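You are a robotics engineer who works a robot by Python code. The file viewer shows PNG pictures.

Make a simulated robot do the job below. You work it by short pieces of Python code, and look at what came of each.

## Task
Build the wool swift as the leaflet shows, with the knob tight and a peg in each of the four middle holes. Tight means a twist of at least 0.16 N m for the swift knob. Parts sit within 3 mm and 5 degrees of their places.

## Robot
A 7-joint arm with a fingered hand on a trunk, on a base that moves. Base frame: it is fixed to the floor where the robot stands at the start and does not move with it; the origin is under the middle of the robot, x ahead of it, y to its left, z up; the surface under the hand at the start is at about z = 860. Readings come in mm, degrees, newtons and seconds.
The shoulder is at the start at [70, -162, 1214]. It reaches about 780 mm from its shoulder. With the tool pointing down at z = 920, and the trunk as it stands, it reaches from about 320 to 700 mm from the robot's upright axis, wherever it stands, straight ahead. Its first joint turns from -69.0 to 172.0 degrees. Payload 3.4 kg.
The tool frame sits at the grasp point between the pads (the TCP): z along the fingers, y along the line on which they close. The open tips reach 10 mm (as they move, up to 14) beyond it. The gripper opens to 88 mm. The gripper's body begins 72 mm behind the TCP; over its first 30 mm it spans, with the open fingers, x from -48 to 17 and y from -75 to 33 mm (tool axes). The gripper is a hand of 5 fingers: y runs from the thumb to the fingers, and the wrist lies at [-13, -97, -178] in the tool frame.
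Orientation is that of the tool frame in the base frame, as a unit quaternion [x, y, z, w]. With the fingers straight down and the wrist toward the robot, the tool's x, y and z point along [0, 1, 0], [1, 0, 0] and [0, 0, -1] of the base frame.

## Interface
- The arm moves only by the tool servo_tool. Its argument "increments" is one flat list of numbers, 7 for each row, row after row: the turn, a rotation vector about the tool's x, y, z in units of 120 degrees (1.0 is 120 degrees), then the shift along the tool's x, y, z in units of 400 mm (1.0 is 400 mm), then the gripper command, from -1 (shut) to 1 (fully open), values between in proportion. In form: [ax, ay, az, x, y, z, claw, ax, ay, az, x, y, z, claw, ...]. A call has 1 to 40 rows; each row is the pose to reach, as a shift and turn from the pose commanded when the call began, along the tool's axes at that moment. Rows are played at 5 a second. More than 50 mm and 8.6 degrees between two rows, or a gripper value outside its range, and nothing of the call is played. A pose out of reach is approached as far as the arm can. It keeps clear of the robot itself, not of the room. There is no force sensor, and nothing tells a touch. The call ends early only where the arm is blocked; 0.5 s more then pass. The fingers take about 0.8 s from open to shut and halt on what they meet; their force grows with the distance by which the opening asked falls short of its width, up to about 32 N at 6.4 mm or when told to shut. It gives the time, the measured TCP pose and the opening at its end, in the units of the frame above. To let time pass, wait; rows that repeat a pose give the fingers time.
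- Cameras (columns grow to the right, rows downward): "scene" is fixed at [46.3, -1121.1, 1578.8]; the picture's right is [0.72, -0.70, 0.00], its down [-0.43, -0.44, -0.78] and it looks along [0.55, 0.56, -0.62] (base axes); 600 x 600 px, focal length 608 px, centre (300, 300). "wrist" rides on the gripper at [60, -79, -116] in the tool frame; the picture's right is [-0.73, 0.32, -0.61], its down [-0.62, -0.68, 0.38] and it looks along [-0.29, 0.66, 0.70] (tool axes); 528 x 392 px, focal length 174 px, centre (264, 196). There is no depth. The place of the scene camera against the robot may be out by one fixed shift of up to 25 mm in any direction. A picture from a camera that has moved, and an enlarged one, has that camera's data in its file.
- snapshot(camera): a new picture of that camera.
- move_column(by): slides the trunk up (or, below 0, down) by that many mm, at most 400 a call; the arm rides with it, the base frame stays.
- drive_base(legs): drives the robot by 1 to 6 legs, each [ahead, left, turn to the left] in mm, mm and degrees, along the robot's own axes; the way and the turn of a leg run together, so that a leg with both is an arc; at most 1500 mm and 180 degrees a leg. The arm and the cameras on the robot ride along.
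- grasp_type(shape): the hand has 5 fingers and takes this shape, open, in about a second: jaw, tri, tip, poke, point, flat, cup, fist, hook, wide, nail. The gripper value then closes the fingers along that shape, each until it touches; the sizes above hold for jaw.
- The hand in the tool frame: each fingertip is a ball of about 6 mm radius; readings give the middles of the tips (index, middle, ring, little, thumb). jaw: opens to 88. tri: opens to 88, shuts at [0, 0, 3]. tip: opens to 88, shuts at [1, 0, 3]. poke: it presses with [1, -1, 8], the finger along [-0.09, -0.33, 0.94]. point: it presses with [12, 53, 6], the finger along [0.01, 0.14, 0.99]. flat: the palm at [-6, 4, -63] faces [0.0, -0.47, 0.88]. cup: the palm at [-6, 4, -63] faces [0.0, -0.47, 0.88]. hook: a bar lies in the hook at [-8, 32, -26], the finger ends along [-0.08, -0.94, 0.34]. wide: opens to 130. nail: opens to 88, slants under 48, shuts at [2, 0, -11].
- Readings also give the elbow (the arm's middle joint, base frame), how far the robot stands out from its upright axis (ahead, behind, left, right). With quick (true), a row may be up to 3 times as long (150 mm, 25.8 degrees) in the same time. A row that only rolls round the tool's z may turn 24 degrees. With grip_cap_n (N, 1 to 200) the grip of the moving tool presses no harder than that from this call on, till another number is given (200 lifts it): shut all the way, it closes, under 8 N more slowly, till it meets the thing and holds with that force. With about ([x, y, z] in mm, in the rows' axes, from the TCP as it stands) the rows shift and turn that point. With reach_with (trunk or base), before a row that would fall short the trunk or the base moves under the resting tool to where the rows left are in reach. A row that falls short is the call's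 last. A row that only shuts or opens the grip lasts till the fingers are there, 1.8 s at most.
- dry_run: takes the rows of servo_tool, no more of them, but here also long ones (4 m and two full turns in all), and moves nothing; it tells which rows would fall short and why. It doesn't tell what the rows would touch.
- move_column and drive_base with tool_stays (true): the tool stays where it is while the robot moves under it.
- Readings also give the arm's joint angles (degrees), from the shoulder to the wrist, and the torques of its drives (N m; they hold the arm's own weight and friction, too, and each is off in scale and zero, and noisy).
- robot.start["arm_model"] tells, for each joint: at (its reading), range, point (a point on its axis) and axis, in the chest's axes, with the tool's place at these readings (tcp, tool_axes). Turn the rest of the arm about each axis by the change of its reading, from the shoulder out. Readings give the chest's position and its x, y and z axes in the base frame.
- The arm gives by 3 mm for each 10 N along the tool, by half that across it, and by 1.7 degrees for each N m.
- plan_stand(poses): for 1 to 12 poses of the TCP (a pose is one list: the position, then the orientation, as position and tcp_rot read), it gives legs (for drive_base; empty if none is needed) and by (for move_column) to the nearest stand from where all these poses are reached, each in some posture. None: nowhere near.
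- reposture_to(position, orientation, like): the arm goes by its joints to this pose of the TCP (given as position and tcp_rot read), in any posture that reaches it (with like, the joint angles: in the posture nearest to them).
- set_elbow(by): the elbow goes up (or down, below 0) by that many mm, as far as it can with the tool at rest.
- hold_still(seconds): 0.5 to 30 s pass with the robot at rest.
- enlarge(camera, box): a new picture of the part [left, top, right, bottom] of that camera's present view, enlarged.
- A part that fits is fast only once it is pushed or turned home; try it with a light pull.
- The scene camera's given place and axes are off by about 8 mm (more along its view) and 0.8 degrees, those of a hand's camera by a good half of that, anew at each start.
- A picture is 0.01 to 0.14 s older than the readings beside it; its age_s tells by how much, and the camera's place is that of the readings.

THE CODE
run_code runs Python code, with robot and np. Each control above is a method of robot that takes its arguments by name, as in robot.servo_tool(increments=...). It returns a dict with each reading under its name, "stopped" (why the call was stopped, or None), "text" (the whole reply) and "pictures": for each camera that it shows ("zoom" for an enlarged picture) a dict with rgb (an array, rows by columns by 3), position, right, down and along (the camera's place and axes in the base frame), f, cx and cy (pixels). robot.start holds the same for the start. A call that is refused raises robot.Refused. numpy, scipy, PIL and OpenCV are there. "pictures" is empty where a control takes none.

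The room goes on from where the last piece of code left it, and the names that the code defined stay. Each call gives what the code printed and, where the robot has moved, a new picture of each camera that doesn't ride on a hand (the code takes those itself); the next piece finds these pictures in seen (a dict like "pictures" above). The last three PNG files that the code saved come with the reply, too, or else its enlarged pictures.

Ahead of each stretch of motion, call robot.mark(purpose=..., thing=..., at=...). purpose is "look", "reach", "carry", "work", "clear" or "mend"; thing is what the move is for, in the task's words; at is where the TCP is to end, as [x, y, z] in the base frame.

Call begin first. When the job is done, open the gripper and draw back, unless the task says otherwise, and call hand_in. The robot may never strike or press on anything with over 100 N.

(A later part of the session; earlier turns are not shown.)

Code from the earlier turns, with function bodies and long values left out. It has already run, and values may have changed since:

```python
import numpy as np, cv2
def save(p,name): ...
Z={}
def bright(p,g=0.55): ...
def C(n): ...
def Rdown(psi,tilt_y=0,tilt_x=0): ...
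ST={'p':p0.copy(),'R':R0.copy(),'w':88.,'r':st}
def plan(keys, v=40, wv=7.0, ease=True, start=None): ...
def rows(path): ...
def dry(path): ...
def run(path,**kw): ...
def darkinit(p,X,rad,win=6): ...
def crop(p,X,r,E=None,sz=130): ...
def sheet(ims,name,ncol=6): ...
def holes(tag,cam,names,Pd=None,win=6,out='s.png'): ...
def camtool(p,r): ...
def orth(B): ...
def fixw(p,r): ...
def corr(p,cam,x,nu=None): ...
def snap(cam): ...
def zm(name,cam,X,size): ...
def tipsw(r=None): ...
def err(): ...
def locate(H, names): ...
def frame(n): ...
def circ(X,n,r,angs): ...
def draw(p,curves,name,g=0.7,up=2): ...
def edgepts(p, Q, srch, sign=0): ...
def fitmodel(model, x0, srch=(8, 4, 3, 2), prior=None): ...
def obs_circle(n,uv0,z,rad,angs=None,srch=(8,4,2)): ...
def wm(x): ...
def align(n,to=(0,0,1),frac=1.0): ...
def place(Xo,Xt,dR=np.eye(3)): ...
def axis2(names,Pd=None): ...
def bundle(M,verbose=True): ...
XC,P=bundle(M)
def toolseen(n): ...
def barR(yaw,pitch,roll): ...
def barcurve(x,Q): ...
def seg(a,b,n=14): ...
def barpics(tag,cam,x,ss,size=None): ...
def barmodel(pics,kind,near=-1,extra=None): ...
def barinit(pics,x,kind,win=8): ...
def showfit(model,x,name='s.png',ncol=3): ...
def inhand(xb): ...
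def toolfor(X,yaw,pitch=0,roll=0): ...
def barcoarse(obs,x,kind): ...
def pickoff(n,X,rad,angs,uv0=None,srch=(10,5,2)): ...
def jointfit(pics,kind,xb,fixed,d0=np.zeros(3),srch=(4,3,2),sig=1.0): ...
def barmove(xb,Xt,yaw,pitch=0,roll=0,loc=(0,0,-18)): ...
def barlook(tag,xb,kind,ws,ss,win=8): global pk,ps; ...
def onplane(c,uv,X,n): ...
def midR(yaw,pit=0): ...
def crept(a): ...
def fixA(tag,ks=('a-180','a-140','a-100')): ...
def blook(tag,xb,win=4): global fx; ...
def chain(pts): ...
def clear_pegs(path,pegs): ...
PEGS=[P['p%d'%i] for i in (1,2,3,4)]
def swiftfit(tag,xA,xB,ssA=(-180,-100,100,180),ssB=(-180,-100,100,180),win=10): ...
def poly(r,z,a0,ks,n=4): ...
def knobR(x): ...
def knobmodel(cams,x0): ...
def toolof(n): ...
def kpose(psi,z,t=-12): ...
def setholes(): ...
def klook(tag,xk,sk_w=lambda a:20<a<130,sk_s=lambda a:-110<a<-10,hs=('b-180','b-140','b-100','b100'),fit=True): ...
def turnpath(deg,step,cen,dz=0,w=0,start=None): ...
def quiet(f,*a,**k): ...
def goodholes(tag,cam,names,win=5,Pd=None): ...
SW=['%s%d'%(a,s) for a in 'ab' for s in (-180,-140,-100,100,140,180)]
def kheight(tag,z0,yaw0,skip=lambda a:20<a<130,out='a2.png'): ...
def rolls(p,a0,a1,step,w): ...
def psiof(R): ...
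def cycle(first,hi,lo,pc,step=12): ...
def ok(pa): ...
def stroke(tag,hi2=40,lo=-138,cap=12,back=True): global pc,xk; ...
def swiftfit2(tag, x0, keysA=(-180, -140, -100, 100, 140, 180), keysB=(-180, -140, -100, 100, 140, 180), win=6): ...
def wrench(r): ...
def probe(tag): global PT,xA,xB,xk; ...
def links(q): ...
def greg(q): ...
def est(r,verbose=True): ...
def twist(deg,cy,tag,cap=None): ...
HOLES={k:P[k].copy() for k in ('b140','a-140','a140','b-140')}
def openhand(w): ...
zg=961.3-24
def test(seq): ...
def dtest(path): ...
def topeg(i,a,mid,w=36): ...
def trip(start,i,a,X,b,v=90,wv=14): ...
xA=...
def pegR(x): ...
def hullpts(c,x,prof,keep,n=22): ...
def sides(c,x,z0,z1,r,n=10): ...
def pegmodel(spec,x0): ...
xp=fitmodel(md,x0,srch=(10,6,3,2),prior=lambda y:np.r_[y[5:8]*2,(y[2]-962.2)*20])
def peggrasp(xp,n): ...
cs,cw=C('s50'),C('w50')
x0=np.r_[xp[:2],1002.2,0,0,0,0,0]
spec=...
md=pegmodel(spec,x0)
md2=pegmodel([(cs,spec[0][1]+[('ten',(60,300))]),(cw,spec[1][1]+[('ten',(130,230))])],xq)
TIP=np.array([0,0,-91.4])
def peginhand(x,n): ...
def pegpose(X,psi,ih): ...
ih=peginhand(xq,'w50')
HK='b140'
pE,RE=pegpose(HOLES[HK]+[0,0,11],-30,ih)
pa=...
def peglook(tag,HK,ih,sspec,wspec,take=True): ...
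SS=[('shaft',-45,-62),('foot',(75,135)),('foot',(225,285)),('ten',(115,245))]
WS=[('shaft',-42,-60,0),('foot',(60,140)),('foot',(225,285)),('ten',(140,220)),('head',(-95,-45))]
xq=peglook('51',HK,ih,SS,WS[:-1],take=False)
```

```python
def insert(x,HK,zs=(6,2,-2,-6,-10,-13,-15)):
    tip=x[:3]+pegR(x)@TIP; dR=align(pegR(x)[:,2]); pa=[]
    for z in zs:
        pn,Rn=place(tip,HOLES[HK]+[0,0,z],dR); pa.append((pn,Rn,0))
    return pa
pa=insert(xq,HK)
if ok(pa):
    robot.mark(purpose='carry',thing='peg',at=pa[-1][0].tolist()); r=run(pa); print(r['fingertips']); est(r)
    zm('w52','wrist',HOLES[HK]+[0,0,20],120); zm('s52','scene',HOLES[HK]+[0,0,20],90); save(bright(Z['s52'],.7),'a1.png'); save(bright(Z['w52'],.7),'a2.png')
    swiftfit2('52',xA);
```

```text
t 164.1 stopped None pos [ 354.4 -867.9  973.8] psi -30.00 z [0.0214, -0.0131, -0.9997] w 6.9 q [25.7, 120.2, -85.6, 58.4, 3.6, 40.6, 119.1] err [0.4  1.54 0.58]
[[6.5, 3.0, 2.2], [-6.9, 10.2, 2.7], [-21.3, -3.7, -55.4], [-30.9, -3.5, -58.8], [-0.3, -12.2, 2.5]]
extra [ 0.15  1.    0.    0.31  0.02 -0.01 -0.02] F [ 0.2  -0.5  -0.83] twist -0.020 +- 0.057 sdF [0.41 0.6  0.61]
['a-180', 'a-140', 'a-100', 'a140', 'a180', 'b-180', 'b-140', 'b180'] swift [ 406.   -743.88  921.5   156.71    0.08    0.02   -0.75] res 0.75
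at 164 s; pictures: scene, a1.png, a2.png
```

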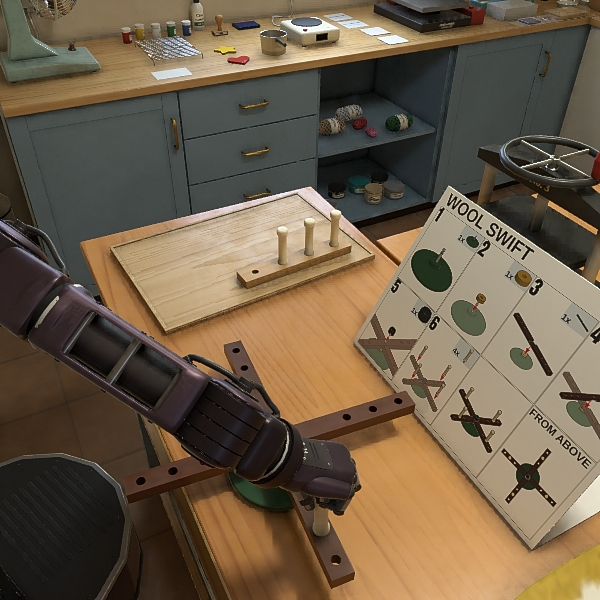

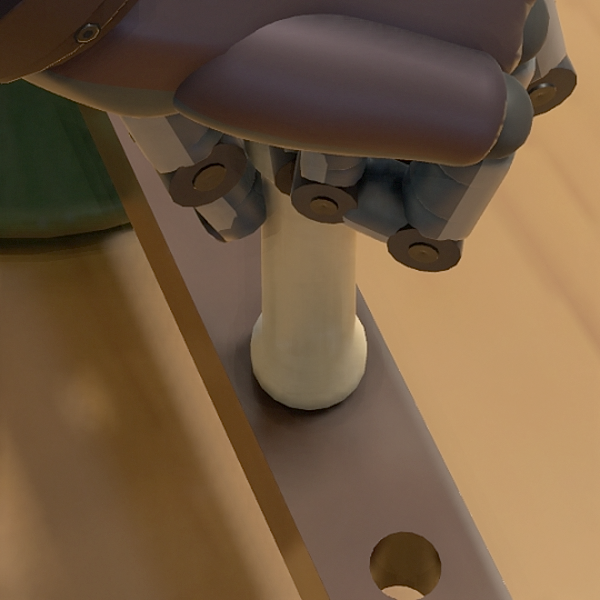

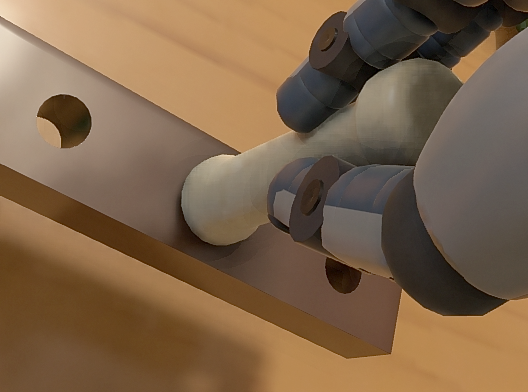

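```python
xA,xB=swiftfit2('52',xA); setholes(); HOLES={k:P[k].copy() for k in HOLES}
H=goodholes('w52','wrist',SW); tp=locate(H,list(H))
cs,cw=C('s52'),C('w52'); x0=np.r_[HOLES[HK][:2],HOLES[HK][2]+76.4,0,0]
md=pegmodel([(cs,[('shaft',-45,-62),('foot',(80,280))]),(cw,[('shaft',-42,-60,0),('foot',(70,280))])],x0); x=fitmodel(md,x0,srch=(10,6,3,2),prior=lambda y:y[3:5]*0.3); showfit(md,x,ncol=2)
print('foot - hole',x[:3]+pegR(x)@[0,0,-76.4]-HOLES[HK])
```

```text
['a-180', 'a-140', 'a-100', 'a140', 'a180', 'b-180', 'b-140', 'b180'] swift [ 406.01 -743.87  921.49  156.71    0.08    0.01   -0.75] res 0.75
tool by sight [ 353.46 -869.08  973.35] rot [ 0.   -0.03 -0.07] res 0.9109349874085466
fit [ 350.86 -871.36  997.88   -1.49   -1.  ] median px 0.36 93
foot - hole [-0.12 -0.18  0.02]
at 164 s; pictures: s.png
```

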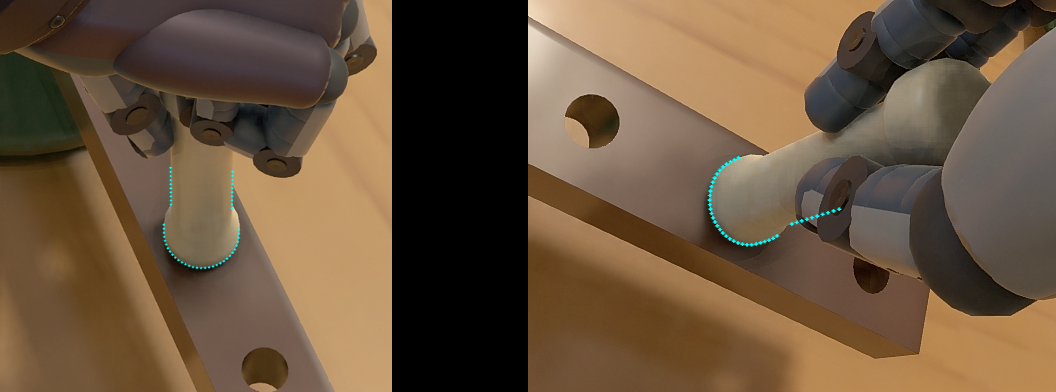

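```python
def pegscene(i):
    n='sp%d'%i; zm(n,'scene',PEGS[i]-[0,0,35],70); c=C(n); x0=np.r_[PEGS[i][:2]+[-0.5,-0.8],962.2,0,0]
    md=pegmodel([(c,[('head',(-110,110)),('shaft',-20,-62),('foot',(95,265))])],x0)
    dv=c['position'][:2]-x0[:2]; dv/=np.linalg.norm(dv)
    x=fitmodel(md,x0,srch=(10,6,3,2),prior=lambda y:np.r_[(y[2]-962.2)*20,y[3:5]*1]); return x
for i in (1,2,3): PEGS[i]=pegscene(i)[:3]
DONE=[np.r_[HOLES['b140'][:2],998]]
def leave(ih):
    p1=ST['p']+ST['R'][:,0]*(ih[0][0])*0.8; R1=ST['R']
    return [(ST['p'].copy(),R1,30),(p1,R1,37)],p1,R1
rel,p1,R1=leave(peginhand(x,'w52'))
i=1; g=np.r_[PEGS[i][:2],zg]
pa=plan([(p1+[0,0,25],R1,37),(p1+[8,15,52],Rdown(-27),37),(np.array([540,-640,1025]),Rdown(0),36),(g+[-10,-10,75],Rdown(24),36),(g+[0,0,48],Rdown(25),36)],v=45,wv=8,start=rel[-1])
print(clear_pegs(rel+pa,DONE),clear_pegs(pa,PEGS[1:]))
if ok(rel+pa+[(g,Rdown(25),36)]):
    robot.mark(purpose='clear',thing='peg',at=(p1+[0,0,50]).tolist()); run([(ST['p'].copy(),R1,37)]); run([rel[-1]]+pa[:2]) if False else None
    robot.mark(purpose='reach',thing='peg',at=g.tolist()); r=run([rel[-1]]+pa); print(r['fingertips'],r['elbow'])
    zm('w53','wrist',PEGS[i]-[0,0,30],130)
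    cs,cw=C('sp%d'%i),C('w53'); x0=np.r_[PEGS[i],0,0,0,0,0]
    md=pegmodel([(cs,[('head',(-110,110)),('shaft',-20,-62),('foot',(95,265))]),(cw,[('head',(-110,110)),('shaft',-35,-62),('foot',(95,265))])],x0)
    xp=fitmodel(md,x0,srch=(12,6,3,2),prior=lambda y:np.r_[y[5:8]*2,(y[2]-962.2)*20]); showfit(md,xp,ncol=2)
    print('tool',toolof('w53')[0]+xp[5:8],ST['p']); xA,xB=swiftfit2('53',xA)
```

```text
fit [ 722.16 -421.86  962.2    -0.25    0.35] median px 0.36 80
fit [ 780.52 -435.59  962.2    -0.32    0.33] median px 0.33 78
fit [ 838.85 -449.48  962.2    -0.18    0.37] median px 0.36 81
[3, 6, 6, 24, 54, 86, 123, 163, 204, 240, 275, 309, 343, 376, 411, 445, 464, 464] [530, 524, 485, 440, 395, 350, 306, 263, 220, 178, 137, 97, 62, 37, 26, 16]
t 165.7 stopped None pos [ 354.4 -868.   973.9] psi -30.00 z [0.0214, -0.0131, -0.9997] w 37.0 q [25.8, 120.2, -85.6, 58.4, 3.6, 40.7, 119.1] err [0.4  1.44 0.68]
t 170.2 stopped None pos [ 722.3 -422.5  984. ] psi 24.91 z [0.0011, 0.0017, -1.0] w 36.2 q [-39.6, 143.0, 3.2, 84.4, -5.7, 24.7, 134.7] err [ 0.14 -0.64 -1.3 ]
[[7.6, 24.4, 3.9], [-6.8, 23.7, 2.6], [-20.9, -5.0, -47.3], [-30.9, -6.7, -51.4], [0.3, -24.6, 2.8]] [407.2, -471.7, 1283.0]
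fit [ 722.09 -422.02  962.2     0.07    0.31    0.07   -0.12   -0.06] median px 0.26 147
tool [ 722.35 -422.62  983.93] [ 722.16 -421.86  985.3 ]
['a-180', 'a-140', 'a-100', 'a100', 'a140', 'a180', 'b-180', 'b-140', 'b-100', 'b100', 'b180'] swift [ 406.02 -743.85  921.45  156.7     0.11    0.05   -0.74] res 0.74
at 170 s; pictures: scene, s.png
```

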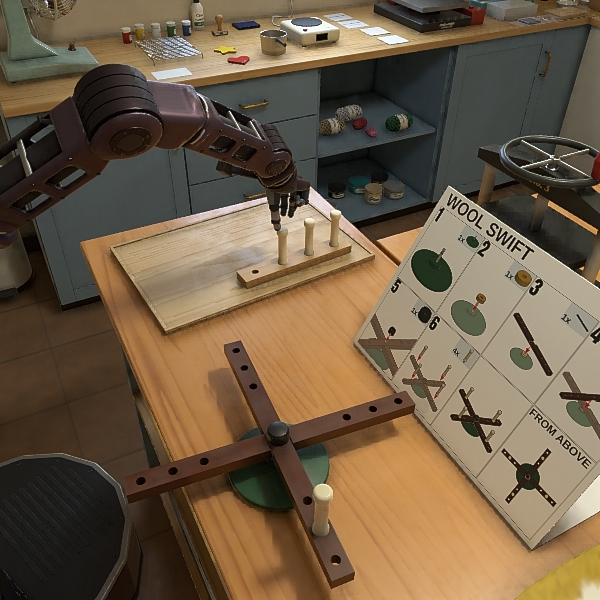

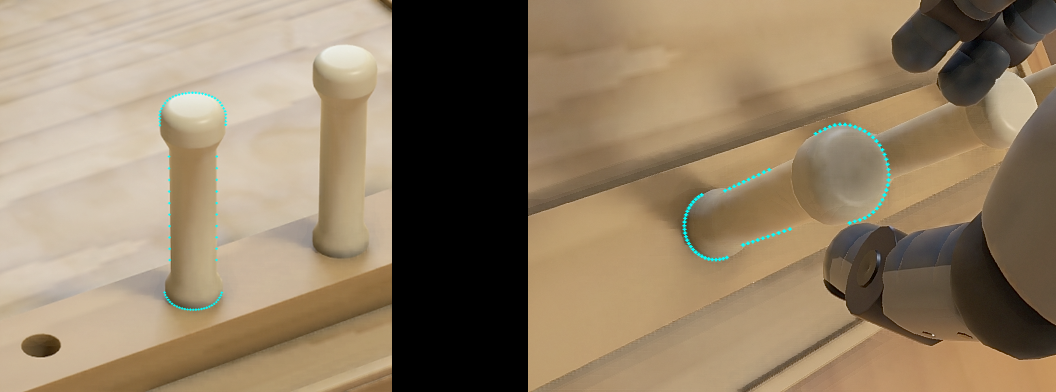

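```python
def takepeg(i,xp,n,tag):
    g=peggrasp(xp,n)-ST['R'][:,0]*0.5; R=ST['R']
    pa=plan([(np.r_[g[:2],g[2]+25],R,36),(g,R,36)],v=18)
    if not ok(pa+[(g+[0,0,45],R,0)]): return None
    robot.mark(purpose='reach',thing='peg',at=g.tolist()); r=run(pa)
    zm('w'+tag,'wrist',PEGS[i]-[0,0,38],130); cw=C('w'+tag)
    md=pegmodel([(cw,[('shaft',-35,-62,0),('shaft',-35,-62,1),('foot',(80,280)),('head',(-110,-60))])],np.r_[xp[:5],0,0,0])
    x=fitmodel(md,np.r_[xp[:5],0,0,0],srch=(14,8,4,2),prior=lambda y:np.r_[(y[:5]-xp[:5])*50,y[5:7]*0.5,y[7]*3]); showfit(md,x,ncol=1)
    tp,tR=toolof('w'+tag); tp=tp+x[5:8]; d=tR.T@(xp[:3]+pegR(xp)@[0,0,-27]-tp); print('peg in tool',d)
    return d
d=takepeg(1,xp,'w53','54')
```

```text
t 171.4 stopped None pos [ 723.3 -420.6  938.8] psi 24.91 z [0.0011, 0.0017, -1.0] w 36.2 q [-45.4, 141.0, 5.4, 85.4, -5.4, 19.2, 132.0] err [ 1.05  0.95 -0.48]
fit [ 722.09 -422.02  962.2     0.07    0.31   -0.92   -0.95    0.44] median px 0.18 66
peg in tool [-0.23 -0.3   4.13]
at 171 s; pictures: scene, s.png
```

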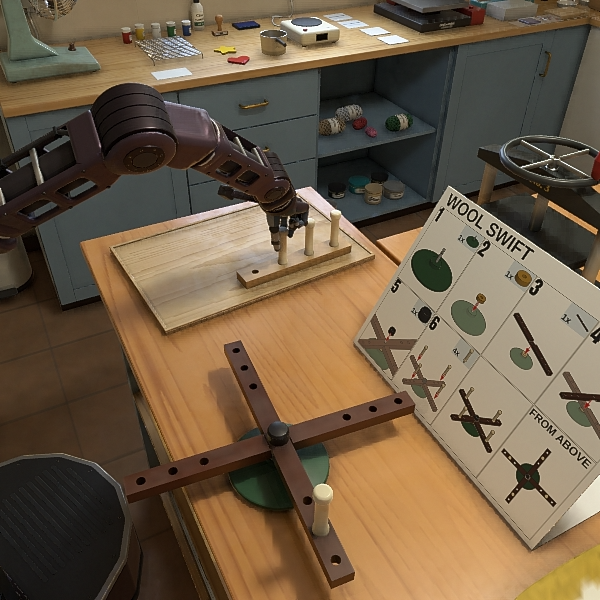

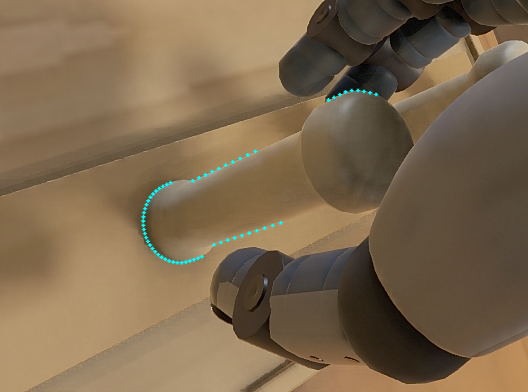

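```python
def carry(i,HK,psi,d,mids,tag):
    global ih
    p1=ST['p'].copy(); R=ST['R']
    ih=(np.array([d[0],d[1]-0.3,d[2]+64.4]),np.array([0,0,-1.]))
    pE,RE=pegpose(HOLES[HK]+[0,0,11],psi,ih)
    out=[(p1+[0,0,z],R,0) for z in (4,11,21)]
    pa=out+plan([(p1+[-3,-3,50],R,0)]+[(np.array(m[:3],float),Rdown(m[3]),0) for m in mids]+[(pE+[0,0,16],RE,0),(pE,RE,0)],v=42,start=out[-1])
    print('pegs left',clear_pegs(pa,PEGS[i+1:]) if i<3 else None,'done',clear_pegs(pa+[(pE-[0,0,27],RE,0)],DONE))
    if not ok(pa+[(pE-[0,0,27],RE,0)]): return False
    r=run([(p1,R,0)],grip_cap_n=10); print(r['fingertips'])
    robot.mark(purpose='carry',thing='peg',at=(pE-[0,0,26]).tolist()); r=run(pa); print(r['fingertips'],r['elbow'])
    zm('w'+tag,'wrist',HOLES[HK]+[0,0,30],120); zm('s'+tag,'scene',HOLES[HK]+[0,0,40],90); save(bright(Z['s'+tag],.7),'a1.png'); save(bright(Z['w'+tag],.7),'a2.png'); return True
setholes(); HOLES={k:P[k].copy() for k in HOLES}; HK='a-140'
carry(1,HK,-15,d,[(630,-590,1020,5)],'55')
```

```text
pegs left [12, 13, 16, 24, 47, 75, 107, 142, 180, 219, 259, 299, 340, 381, 407, 405] done [452, 454, 456, 461, 446, 416, 384, 353, 323, 291, 259, 228, 198, 171, 152, 146, 129]
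t 172.9 stopped None pos [ 723.  -420.8  938.3] psi 24.91 z [0.0011, 0.0017, -1.0] w 8.7 q [-45.4, 140.9, 5.4, 85.5, -5.5, 19.1, 132.0] err [ 0.75  0.75 -0.98]
[[7.4, 5.5, 2.9], [-7.7, 10.3, 3.3], [-21.3, -6.0, -49.4], [-30.0, -7.1, -53.6], [-0.7, -12.0, 2.5]]
t 176.6 stopped None pos [ 534.2 -799.7 1000.8] psi -15.21 z [-0.0056, 0.0007, -1.0] w 7.6 q [-9.5, 117.2, -40.2, 53.3, -8.4, 44.8, 132.0] err [-1.05 -0.55 -0.18]
[[7.8, 4.2, 3.0], [-7.0, 10.5, 3.3], [-21.1, -3.5, -54.8], [-30.4, -4.5, -58.6], [-0.7, -10.9, 1.8]] [278.3, -584.5, 1231.3]
at 177 s; pictures: scene, a1.png, a2.png
```

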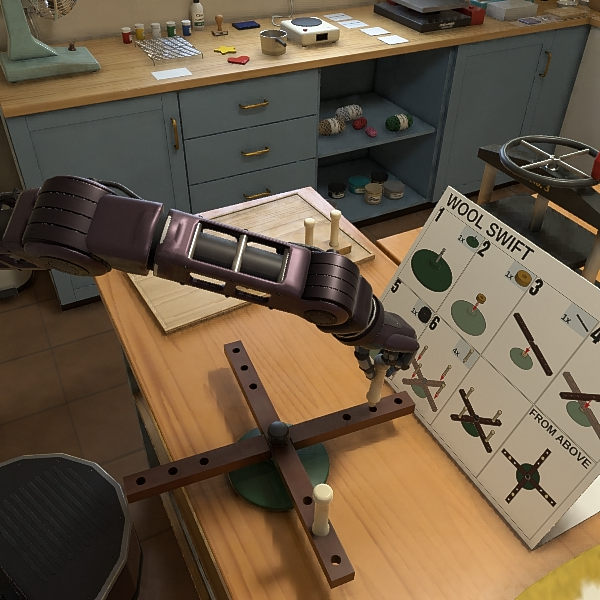

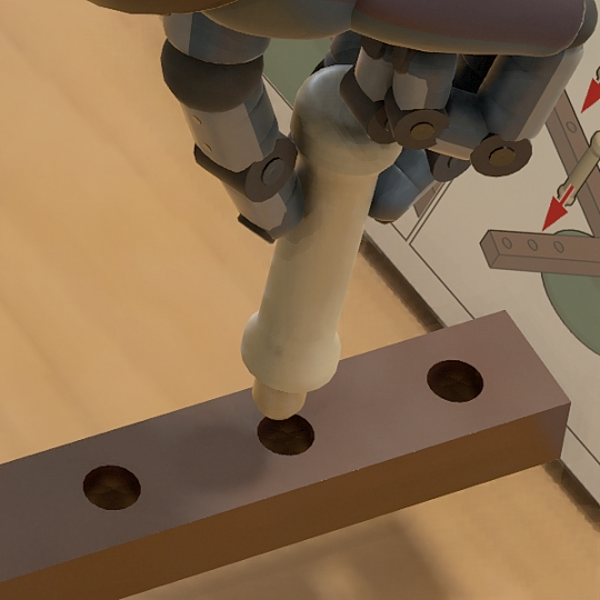

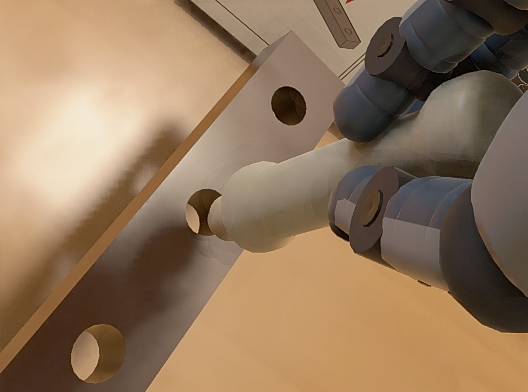

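```python
ih=(np.array([-2.5,-2.0,68.3]),np.array([-0.005,0.025,-1.]))
xq=peglook('55',HK,ih,[('shaft',-40,-62),('foot',(75,135)),('foot',(225,285)),('ten',(100,260))],[('shaft',-42,-60,1),('shaft',-55,-64,0),('foot',(60,140)),('foot',(225,285)),('ten',(140,220))],take=False)
```

```text
['a-180']
tool by sight [ 533.21 -800.45 1000.72] rot [ 0. -0.  0.] res 3.3315151685366256e-09
tool-cmd [-2.04 -1.3  -0.26]
fit [ 532.74 -806.5  1024.11    4.89    1.47] median px 0.34 120
fit [ 532.74 -806.52 1024.14    4.9     1.46] median px 0.26 119
tip - hole [-4.2   0.51 11.65] tilt [4.9  1.46] in hand (array([ 0.97, -2.68, 67.63]), array([-0.08,  0.04, -1.  ]))
at 177 s; pictures: s.png
```

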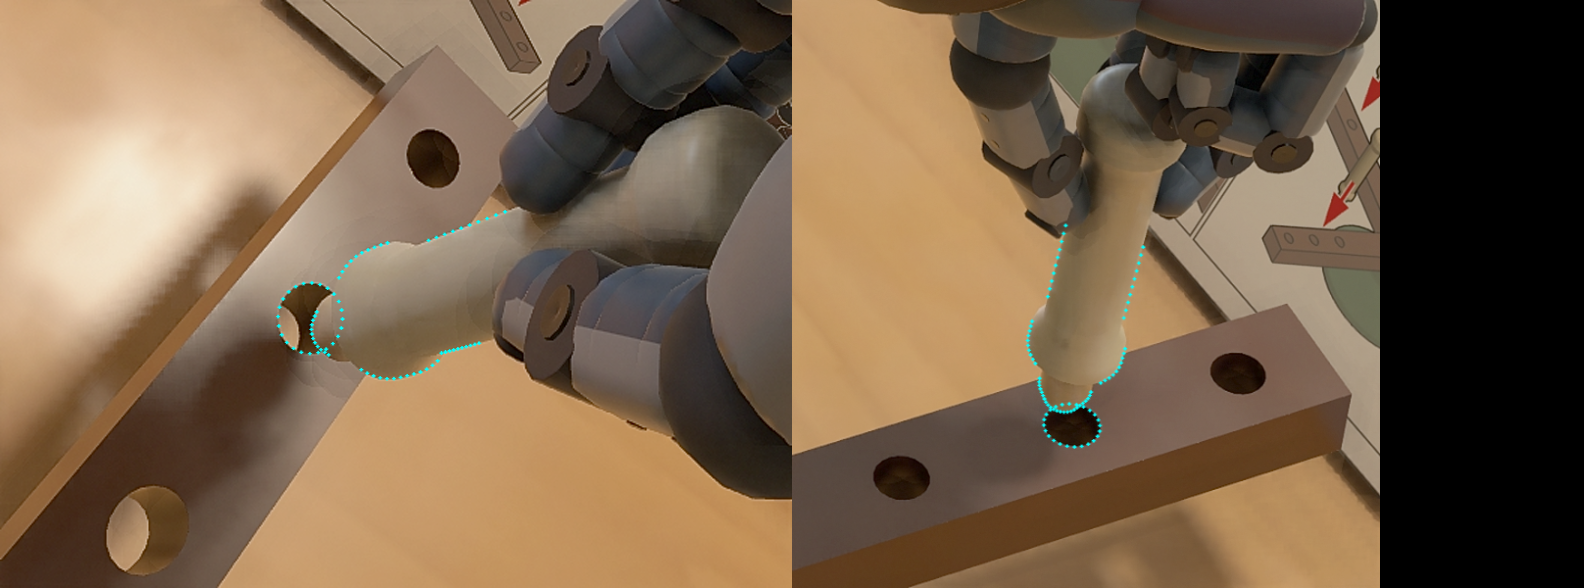

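```python
def seatcheck(tag,HK):
    global xA,xB,HOLES
    xA,xB=swiftfit2(tag,xA); setholes(); HOLES={k:P[k].copy() for k in HOLES}
    H=goodholes('w'+tag,'wrist',SW); print(list(H)); tp=locate(H,list(H))
    zm('w'+tag,'wrist',HOLES[HK]+[0,0,20],120); zm('s'+tag,'scene',HOLES[HK]+[0,0,20],90)
    cs,cw=C('s'+tag),C('w'+tag); x0=np.r_[HOLES[HK][:2],HOLES[HK][2]+76.4,0,0]
    md=pegmodel([(cs,[('shaft',-45,-62),('foot',(80,280))]),(cw,[('shaft',-42,-60,1),('foot',(70,280))])],x0); x=fitmodel(md,x0,srch=(12,6,3,2),prior=lambda y:y[3:5]*0.3); showfit(md,x,ncol=2)
    print('foot - hole',x[:3]+pegR(x)@[0,0,-76.4]-HOLES[HK]); return x
pa=insert(xq,HK,zs=(7,3,-1,-5,-9,-12.5,-14.8))
tip=xq[:3]+pegR(xq)@TIP; pa=[(*place(tip,(tip+HOLES[HK]+[0,0,7])/2,align(pegR(xq)[:,2],frac=0.5)),0)]+pa
if ok(pa):
    robot.mark(purpose='carry',thing='peg',at=pa[-1][0].tolist()); r=run(pa); print(r['fingertips']); est(r)
    x=seatcheck('56',HK)
```

```text
t 178.6 stopped None pos [ 536.5 -793.6  975.5] psi -14.95 z [0.0233, -0.0829, -0.9963] w 7.9 q [-5.0, 118.0, -45.1, 64.8, -9.3, 30.9, 130.1] err [-1.22  0.25  1.09]
[[7.8, 4.2, 3.0], [-7.0, 10.5, 3.3], [-21.1, -3.5, -54.8], [-30.4, -4.5, -58.6], [-0.3, -11.1, 2.3]]
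extra [ 0.49  0.19  0.06  0.08 -0.02  0.02 -0.03] F [ 0.12 -0.19 -0.46] twist -0.050 +- 0.059 sdF [0.4  0.74 0.71]
['a-180', 'a-100', 'a100', 'a140', 'a180', 'b-180', 'b-140', 'b-100', 'b100', 'b180'] swift [ 406.01 -743.85  921.46  156.99    0.09    0.06   -0.72] res 0.72
['a-100']
tool by sight [ 535.97 -793.25  974.89] rot [ 0.  0. -0.] res 6.023619498245229e-09
fit [ 535.39 -797.67  997.64   -0.29   -0.2 ] median px 0.28 97
foot - hole [ 0.79  0.53 -0.21]
at 179 s; pictures: scene, s.png
```

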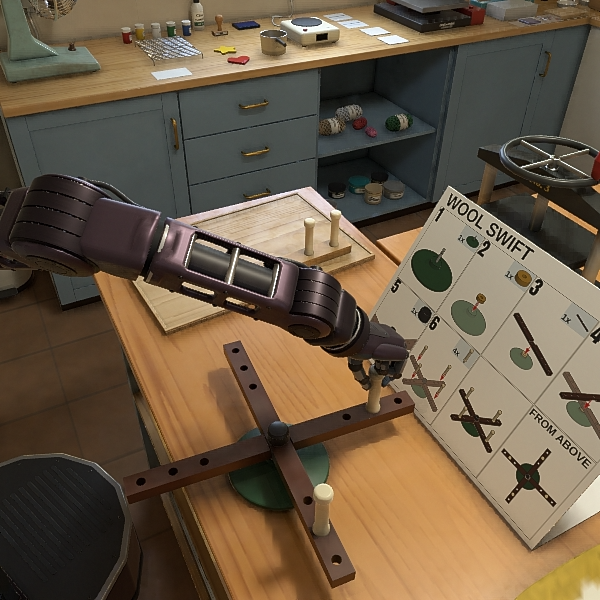

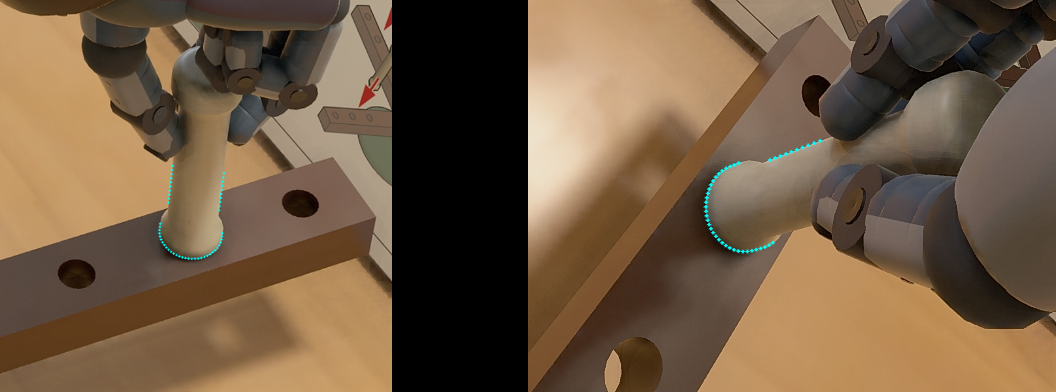

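```python
def gonext(i,psi,mids,tag,sh=-4.0,**kw):
    global xp,xA,xB
    R1=ST['R']; p0_=ST['p'].copy(); p1=p0_+R1[:,0]*sh; g=np.r_[PEGS[i][:2],zg]
    s=(p1+[0,0,3],R1,37)
    pa=[s]+plan([(p1+[0,0,27],R1,37),(p1+[0,8,52],Rdown(psiof(R1)),37)]+[(np.array(m[:3],float),Rdown(m[3]),36) for m in mids]+[(g+[-10,-6,75],Rdown(psi),36),(g+[0,0,48],Rdown(psi),36)],v=45,wv=8,start=s)
    print(clear_pegs(pa,DONE),clear_pegs(pa,PEGS[i:]))
    if not kw and not ok(pa+[(g,Rdown(psi),36)]): return False
    robot.mark(purpose='clear',thing='peg',at=(p1+[0,0,50]).tolist()); run([(p0_,R1,37)])
    robot.mark(purpose='reach',thing='peg',at=g.tolist()); r=run(pa,**kw); print(r['fingertips'],r['elbow'])
    zm('w'+tag,'wrist',PEGS[i]-[0,0,30],130)
    cs,cw=C('sp%d'%i),C('w'+tag); x0=np.r_[PEGS[i],0,0,0,0,0]
    md=pegmodel([(cs,[('head',(-110,110)),('shaft',-20,-62),('foot',(95,265))]),(cw,[('head',(-110,110)),('shaft',-35,-62),('foot',(95,265))])],x0)
    xp=fitmodel(md,x0,srch=(12,6,3,2),prior=lambda y:np.r_[y[5:8]*2,(y[2]-962.2)*20]); showfit(md,xp,ncol=2)
    print('tool',toolof('w'+tag)[0]+xp[5:8],ST['p']); xA,xB=swiftfit2(tag,xA); return True
DONE=[np.r_[HOLES[k][:2],998] for k in ('b140','a-140')]
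if gonext(2,20,[(640,-620,1025,0)],'57'): d=takepeg(2,xp,'w57','58')
```

```text
[7, 4, 22, 49, 82, 117, 156, 196, 232, 266, 299, 329, 341, 337] [396, 402, 391, 346, 303, 260, 217, 175, 135, 95, 60, 38, 26, 16]
t 179.8 stopped None pos [ 536.7 -793.2  976. ] psi -14.95 z [0.0217, -0.0841, -0.9962] w 37.3 q [-4.9, 118.1, -45.1, 65.0, -9.3, 30.9, 130.1] err [-1.02  0.65  1.59]
t 183.1 stopped None pos [ 781.7 -437.2  983.8] psi 20.04 z [-0.0028, -0.0005, -1.0] w 37.7 q [-52.2, 146.2, 9.4, 63.3, -5.6, 33.3, 139.6] err [ 1.18 -1.61 -1.5 ]
[[7.2, 23.7, 2.9], [-7.2, 24.5, 3.3], [-21.3, -5.9, -46.3], [-30.4, -7.5, -52.2], [0.3, -25.1, 2.1]] [449.0, -453.8, 1247.0]
fit [ 780.42 -435.78  962.2     0.05    0.24   -0.88   -0.67    0.04] median px 0.27 148
tool [ 780.66 -437.93  984.02] [ 780.52 -435.59  985.3 ]
['a-180', 'a-100', 'a100', 'a140', 'a180', 'b-180', 'b-140', 'b-100', 'b100', 'b180'] swift [ 406.03 -743.82  921.44  157.15    0.08    0.08   -0.71] res 0.71
t 184.4 stopped None pos [ 781.5 -433.8  939.3] psi 19.95 z [-0.0033, 0.0023, -1.0] w 37.7 q [-57.2, 145.0, 11.2, 65.0, -4.8, 27.6, 137.3] err [ 0.87 -0.    0.12]
fit [ 780.42 -435.78  962.2     0.05    0.24   -0.82   -0.82    0.31] median px 0.15 65
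peg in tool [-1.06 -0.59  4.25]
at 184 s; pictures: scene, s.png
```

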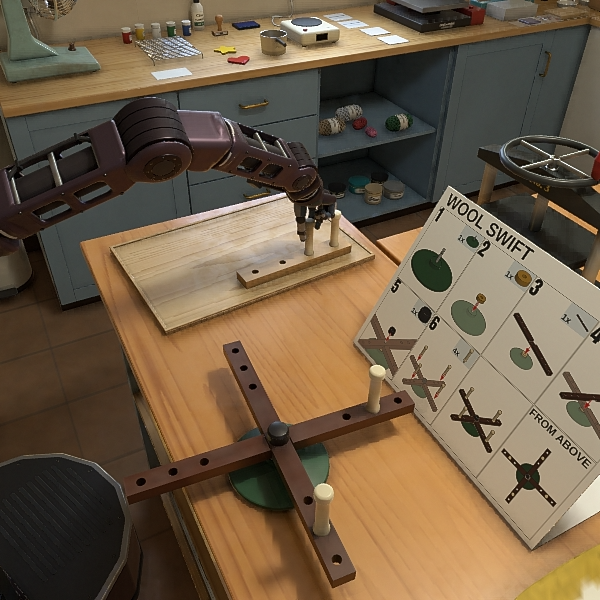

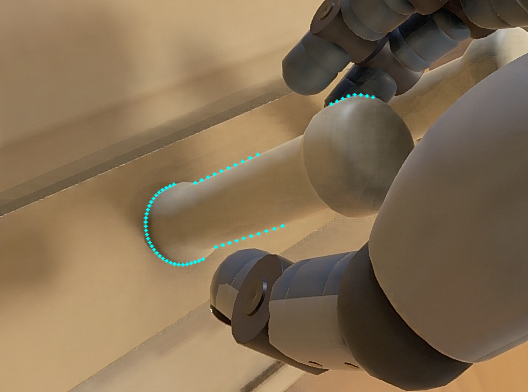

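```python
setholes(); HOLES={k:P[k].copy() for k in HOLES}; HK='a140'
for psi,mids in [(10,[(560,-545,1020,22),(380,-640,1020,20)]),(0,[(560,-545,1020,22),(380,-640,1020,15)]),(20,[(560,-545,1020,25),(380,-640,1020,25)]),(30,[(560,-545,1020,30),(380,-640,1020,32)])]:
    p1=ST['p']; R=ST['R']; pE=HOLES[HK]+[0,0,79]
    pa=plan([(p1+[0,0,50],R,0)]+[(np.array(m[:3],float),Rdown(m[3]),0) for m in mids]+[(pE+[0,0,16],Rdown(psi),0),(pE,Rdown(psi),0)],v=42)+[(pE-[0,0,27],Rdown(psi),0)]
    print(psi,dtest(pa),[dtest(pa+[(pE-[0,0,20],Rdown(psi,ty,tx),0)])[:60] for ty,tx in((5,0),(-5,0),(0,4),(0,-4))])
```

```text
10 OK ['OK', 'OK', 'OK', 'OK']
0 OK ['OK', 'OK', 'OK', 'OK']
20 OK ['OK', 'OK', 'OK', 'OK']
30 OK ['OK', 'OK', 'OK', 'OK']
at 184 s; pictures: scene
```

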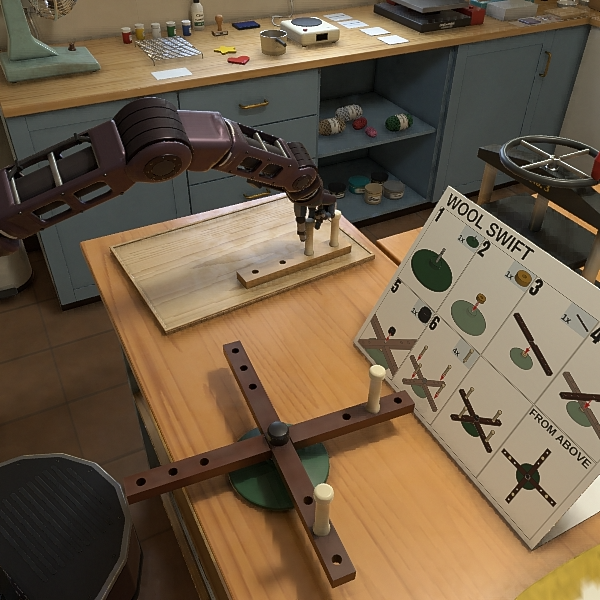

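```python
R=ST['R']; r=run([(ST['p']-R[:,0]*1.7,R,28)]); d=d+[1.7,0,0]
carry(2,HK,5,d,[(560,-545,1020,22),(380,-640,1020,17)],'59')
```

```text
t 185.2 stopped None pos [ 781.9 -436.2  938.8] psi 19.95 z [-0.0033, 0.0023, -1.0] w 30.1 q [-57.4, 144.9, 11.3, 64.7, -4.7, 27.8, 137.1] err [ 0.69 -0.81 -0.38]
pegs left [9, 10, 13, 23, 56, 92, 129, 168, 207, 247, 287, 327, 367, 408, 449, 490, 531, 558, 556] done [322, 324, 328, 334, 320, 298, 276, 254, 235, 216, 194, 177, 168, 168, 178, 171, 156, 152, 148, 142]
t 186.5 stopped None pos [ 781.9 -436.3  939. ] psi 19.95 z [-0.0016, 0.0011, -1.0] w 6.5 q [-57.4, 144.9, 11.3, 64.7, -4.7, 27.8, 137.1] err [ 0.69 -0.91 -0.18]
[[6.4, 9.2, 4.0], [-6.3, 8.6, 4.0], [-20.7, -6.2, -48.2], [-29.5, -5.9, -52.7], [-0.3, -13.6, 2.9]]
t 191.7 stopped None pos [ 277.6 -689.3 1000.6] psi 5.11 z [-0.0016, 0.0042, -1.0] w 5.7 q [71.9, 146.4, -81.3, 100.2, -46.3, 61.6, 126.0] err [-0.36  0.72 -0.49]
[[6.7, 8.0, 4.2], [-6.9, 7.8, 3.8], [-21.1, -4.3, -55.4], [-30.7, -5.2, -58.7], [-0.3, -13.6, 2.9]] [0.4, -519.7, 1188.8]
at 192 s; pictures: scene, a1.png, a2.png
```

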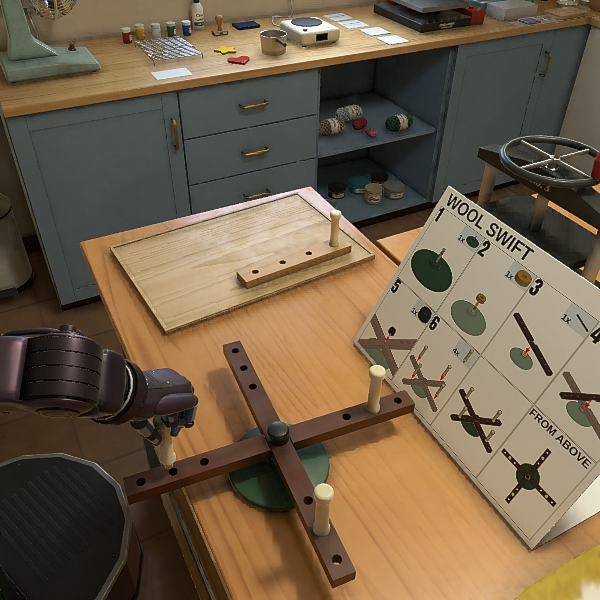

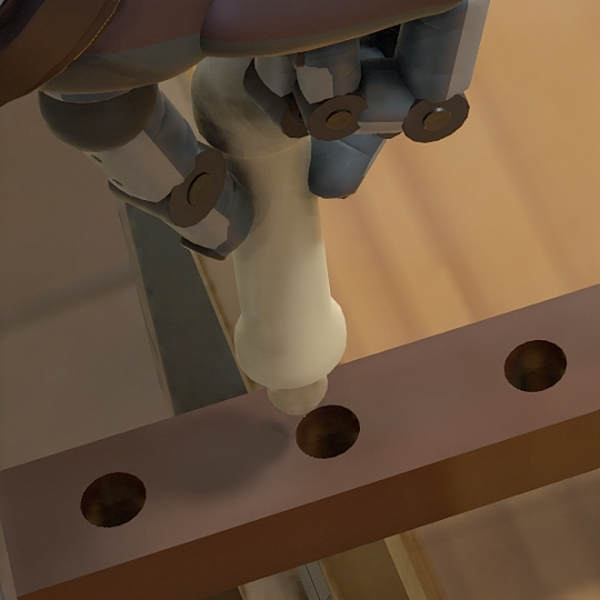

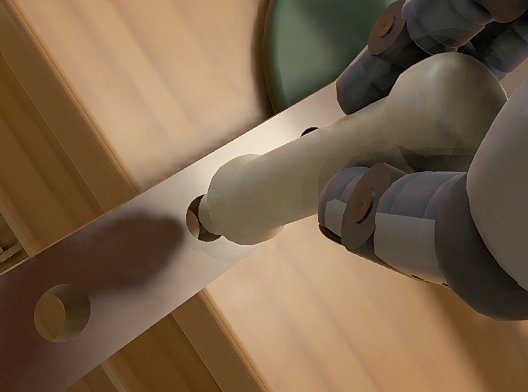

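```python
ih=(np.array([2.5,-3.0,68.3]),np.array([-0.03,0.02,-1.]))
xq=peglook('59',HK,ih,[('shaft',-42,-62),('foot',(75,135)),('foot',(225,285)),('ten',(110,250))],[('shaft',-35,-60,1),('shaft',-50,-64,0),('foot',(60,140)),('foot',(225,285)),('ten',(140,220))],take=False)
```

```text
['a140', 'b-180', 'b-140', 'b-100', 'b180']
tool by sight [ 276.91 -688.51 1001.16] rot [-0.04  0.07 -0.  ] res 1.1983739122697443
tool-cmd [-1.06  1.51  0.06]
fit [ 276.94 -688.5  1023.45    0.85    1.86] median px 0.34 117
fit [ 276.95 -688.51 1023.49    0.86    1.88] median px 0.31 115
tip - hole [-3.06  2.31 10.71] tilt [0.86 1.88] in hand (array([ 1.37, -2.56, 69.02]), array([-0.01,  0.03, -1.  ]))
at 192 s; pictures: s.png
```

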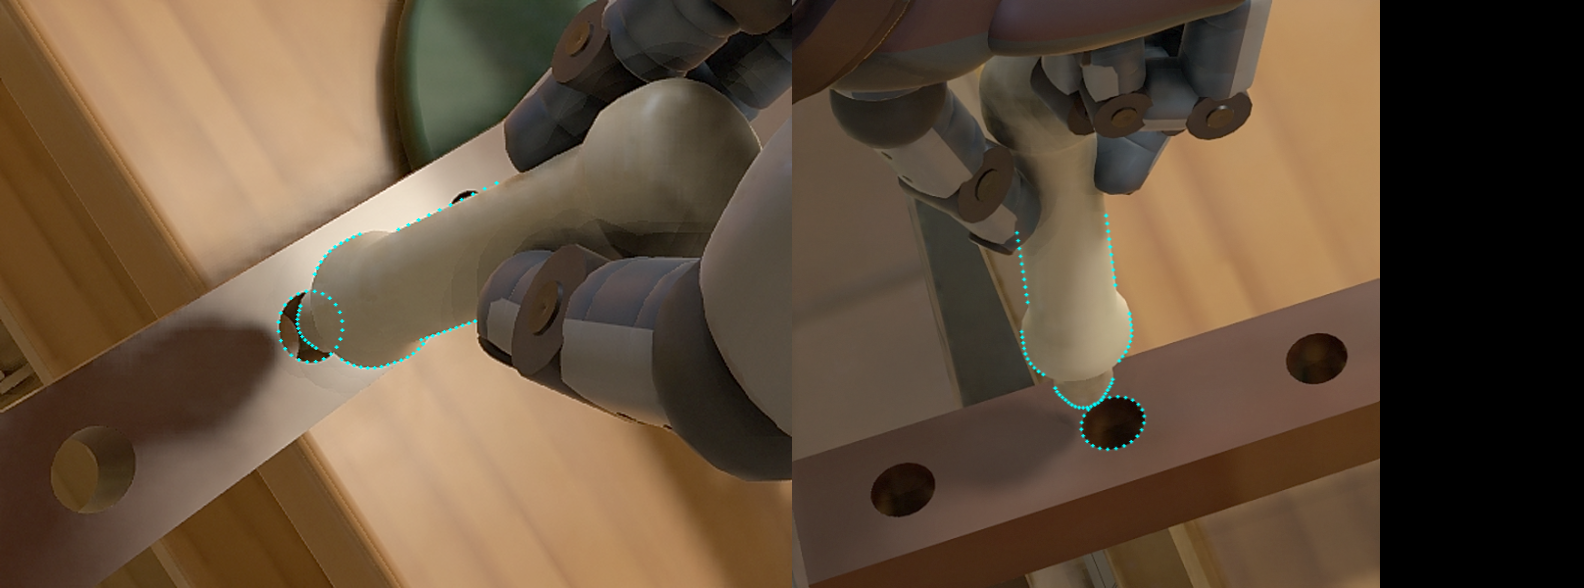

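```python
pa=insert(xq,HK,zs=(7,3,-1,-5,-9,-12.5,-14.8))
if ok(pa):
    robot.mark(purpose='carry',thing='peg',at=pa[-1][0].tolist()); r=run(pa); print(r['fingertips']); est(r)
    x=seatcheck('60',HK)
DONE=[np.r_[HOLES[k][:2],998] for k in ('b140','a-140','a140')]
p1=ST['p']; R1=ST['R']; g=np.r_[PEGS[3][:2],zg]
for psi in (20,10,0,-10,-20):
  for mids in ([(380,-640,1030,15),(560,-545,1020,25),(720,-490,1015,20)],):
    pa=plan([(p1+[0,0,50],R1,37)]+[(np.array(m[:3],float),Rdown(m[3]),36) for m in mids]+[(g+[-10,-6,75],Rdown(psi),36),(g+[0,0,48],Rdown(psi),36)],v=45,wv=8)+[(g,Rdown(psi),36)]
    d_=robot.dry_run(increments=rows(pa)); print(psi,len(pa),d_['text'][:420].split('fingertips')[0])
```

```text
t 193.4 stopped None pos [ 278.6 -689.7  976.7] psi 5.12 z [0.0317, -0.0127, -0.9994] w 6.5 q [76.6, 146.3, -85.4, 101.7, -49.5, 58.6, 125.1] err [-0.16  1.59  0.99]
[[7.1, 9.0, 4.4], [-6.9, 7.8, 3.8], [-21.1, -4.3, -55.4], [-30.7, -5.2, -58.7], [0.1, -12.1, 1.1]]
extra [ 0.46  0.49 -0.12  0.35 -0.09 -0.05 -0.  ] F [-0.08  0.12  0.64] twist 0.013 +- 0.055 sdF [0.41 0.53 0.75]
['a-180', 'a-100', 'a100', 'a180', 'b-180', 'b-140', 'b-100', 'b100', 'b180'] swift [ 406.02 -743.82  921.45  157.14    0.08    0.07   -0.72] res 0.72
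['b-180', 'b-140', 'b-100', 'b180']
tool by sight [ 278.5  -690.6   976.37] rot [-0.01  0.   -0.05] res 0.6659159475862015
fit [ 277.89 -690.66  999.32    0.62    0.45] median px 0.25 96
foot - hole [ 0.28 -0.39  1.47]
20 18 would fall short: row 17 (row 17: the arm is stretched; short by 7.0 mm and 0.0 degrees; another posture of the arm reaches the last pose; with reach_with the robot looks for a place from which the rows are in reach)

10 18 every row is in reach

0 18 would fall short: row 16, 17, 18 (row 16: joint 2, 7 at its end (1 is at the shoulder); short by 13.0 mm and 2.0 degrees; another posture of the arm reaches the last pose; with reach_with the robot looks for a place from which the rows are in reach)

-10 19 would fall short: row 16, 17, 18, 19 (row 16: joint 2, 7 at its end (1 is at the shoulder); short by 22.0 mm and 7.0 degrees; another posture of the arm reaches the last pose; with reach_with the robot looks for a place from which the rows are in reach)

-20 20 would fall short: row 16, 17, 18, 19, 20 (row 16: joint 2, 7 at its end (1 is at the shoulder); short by 20.0 mm and 8.0 degrees; another posture of the arm reaches the last pose; with reach_with the robot looks for a place from which the rows are in reach)
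at 193 s; pictures: scene, s.png
```

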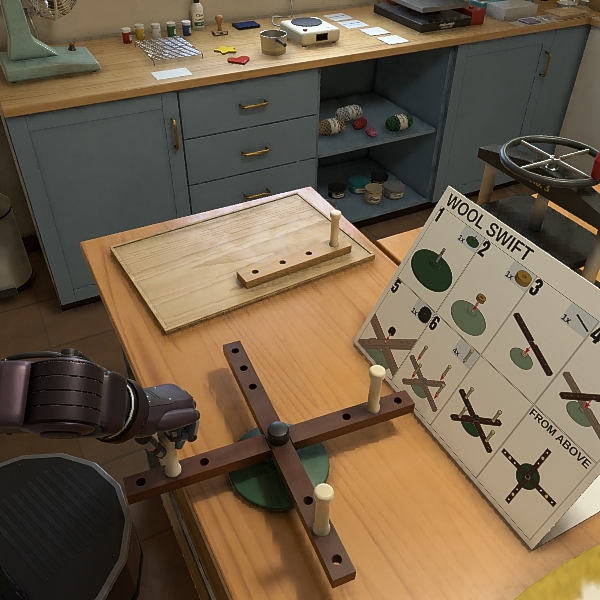

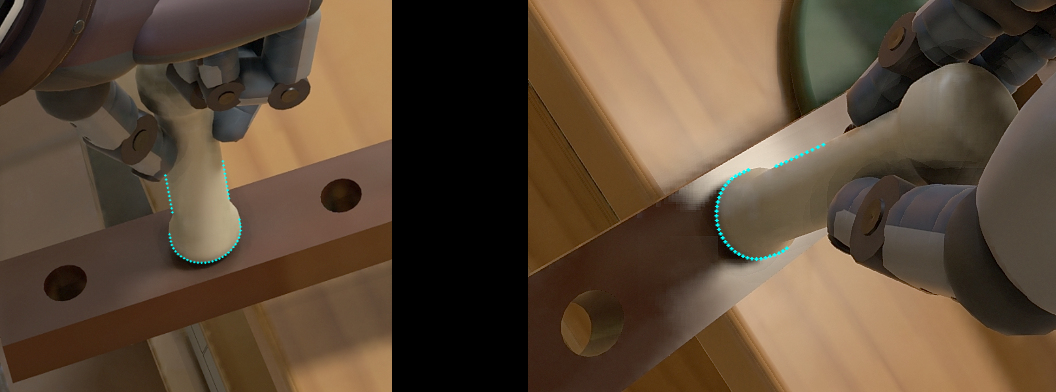

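```python
mids=[(380,-640,1030,15),(560,-545,1020,25),(720,-490,1015,20)]
for psi,tx in ((10,0),(13,0),(7,0),(13,3),(13,-3)):
    Rg=Rdown(psi,0,tx)
    pa=plan([(p1+[0,0,50],R1,37)]+[(np.array(m[:3],float),Rdown(m[3]),36) for m in mids]+[(g+[-10,-6,75],Rg,36),(g+[0,0,48],Rg,36)],v=45,wv=8)+[(g+[0,0,24],Rg,36),(g,Rg,36)]
    print(psi,tx,Rg[:,2],[dtest(pa+[(g+e,Rg,36),(g+e+[0,0,45],Rg,36)])[:70] for e in ([0,0,0],[4,0,0],[9,0,0],[0,4,0],[0,-4,0])])
```

```text
10 0 [ 0.  0. -1.] ['OK', 'OK', 'OK', 'OK', 'OK']
13 0 [ 0.  0. -1.] ['OK', 'OK', 'OK', 'OK', 'OK']
7 0 [ 0.  0. -1.] ['OK', 'OK', 'OK', 'OK', 'OK']
13 3 [-0.05 -0.01 -1.  ] ['would fall short: row 17 (row 17: the arm is stretched; short by 8.0 m', 'would fall short: row 17, 20, 21 (row 17: the arm is stretched; short ', 'would fall short: row 17, 20, 21 (row 17: the arm is stretched; short ', 'would fall short: row 17 (row 17: the arm is stretched; short by 8.0 m', 'would fall short: row 17, 21 (row 17: the arm is stretched; short by 8']
13 -3 [ 0.05  0.01 -1.  ] ['OK', 'OK', 'OK', 'OK', 'OK']
at 193 s; pictures: scene
```

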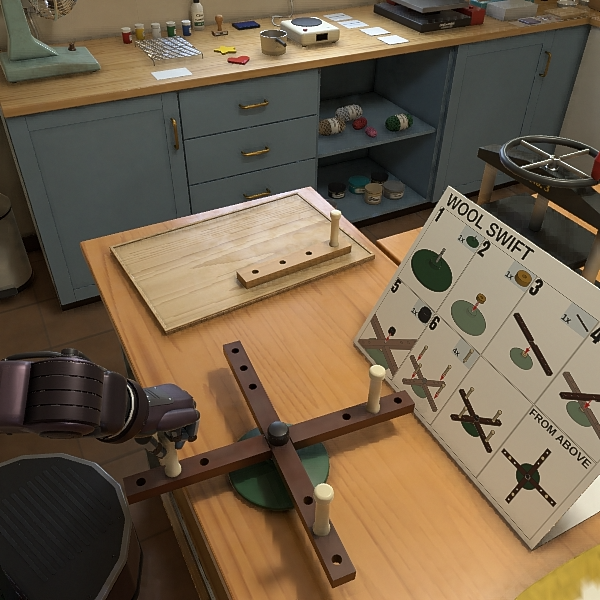

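```python
robot.mark(purpose='carry',thing='peg',at=(ST['p']-[0,0,1.6]).tolist())
r=run([(ST['p']-[0,0,1.6],ST['R'],0)])
if gonext(3,10,mids,'61',sh=-0.5): d=takepeg(3,xp,'w61','62')
```

```text
t 194.0 stopped None pos [ 279.  -690.7  975.7] psi 4.96 z [0.0303, -0.0143, -0.9994] w 6.5 q [76.8, 146.3, -85.7, 101.6, -49.6, 58.5, 125.0] err [0.24 0.59 1.59]
[7, 4, 17, 30, 63, 100, 139, 178, 195, 214, 229, 246, 267, 291, 318, 347, 365, 362] [554, 557, 546, 503, 461, 419, 376, 334, 292, 250, 208, 167, 127, 91, 56, 35, 27, 16]
t 195.5 stopped None pos [ 279.1 -690.7  975.8] psi 5.12 z [0.0303, -0.0142, -0.9994] w 37.9 q [76.8, 146.3, -85.7, 101.6, -49.6, 58.5, 125.0] err [0.34 0.59 1.69]
t 199.8 stopped None pos [ 840.9 -448.2  982.9] psi 9.98 z [0.0013, 0.0015, -1.0] w 36.3 q [85.3, 36.3, -56.8, 33.9, -110.2, 66.8, 167.6] err [ 2.05  1.28 -2.4 ]
[[6.6, 23.4, 3.5], [-7.9, 24.4, 2.8], [-20.8, -5.8, -47.4], [-31.4, -7.1, -52.0], [-0.7, -25.3, 2.1]] [489.0, -447.8, 1115.3]
fit [ 838.77 -449.61  962.2     0.06    0.25   -1.6    -1.4     0.41] median px 0.27 154
tool [ 839.13 -449.76  983.44] [ 838.85 -449.48  985.3 ]
['a-180', 'a-100', 'a100', 'a180', 'b-180', 'b-140', 'b-100', 'b100', 'b180'] swift [ 405.99 -743.84  921.5   157.15    0.09    0.06   -0.71] res 0.71
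t 201.7 stopped None pos [ 840.2 -449.6  939.8] psi 9.98 z [0.0013, 0.0015, -1.0] w 36.3 q [80.1, 37.0, -56.6, 35.4, -109.7, 62.3, 167.7] err [1.43 0.14 0.04]
fit [ 838.77 -449.61  962.2     0.07    0.25   -1.55   -1.2     1.47] median px 0.29 70
peg in tool [1.21 0.31 6.18]
at 202 s; pictures: scene, s.png
```

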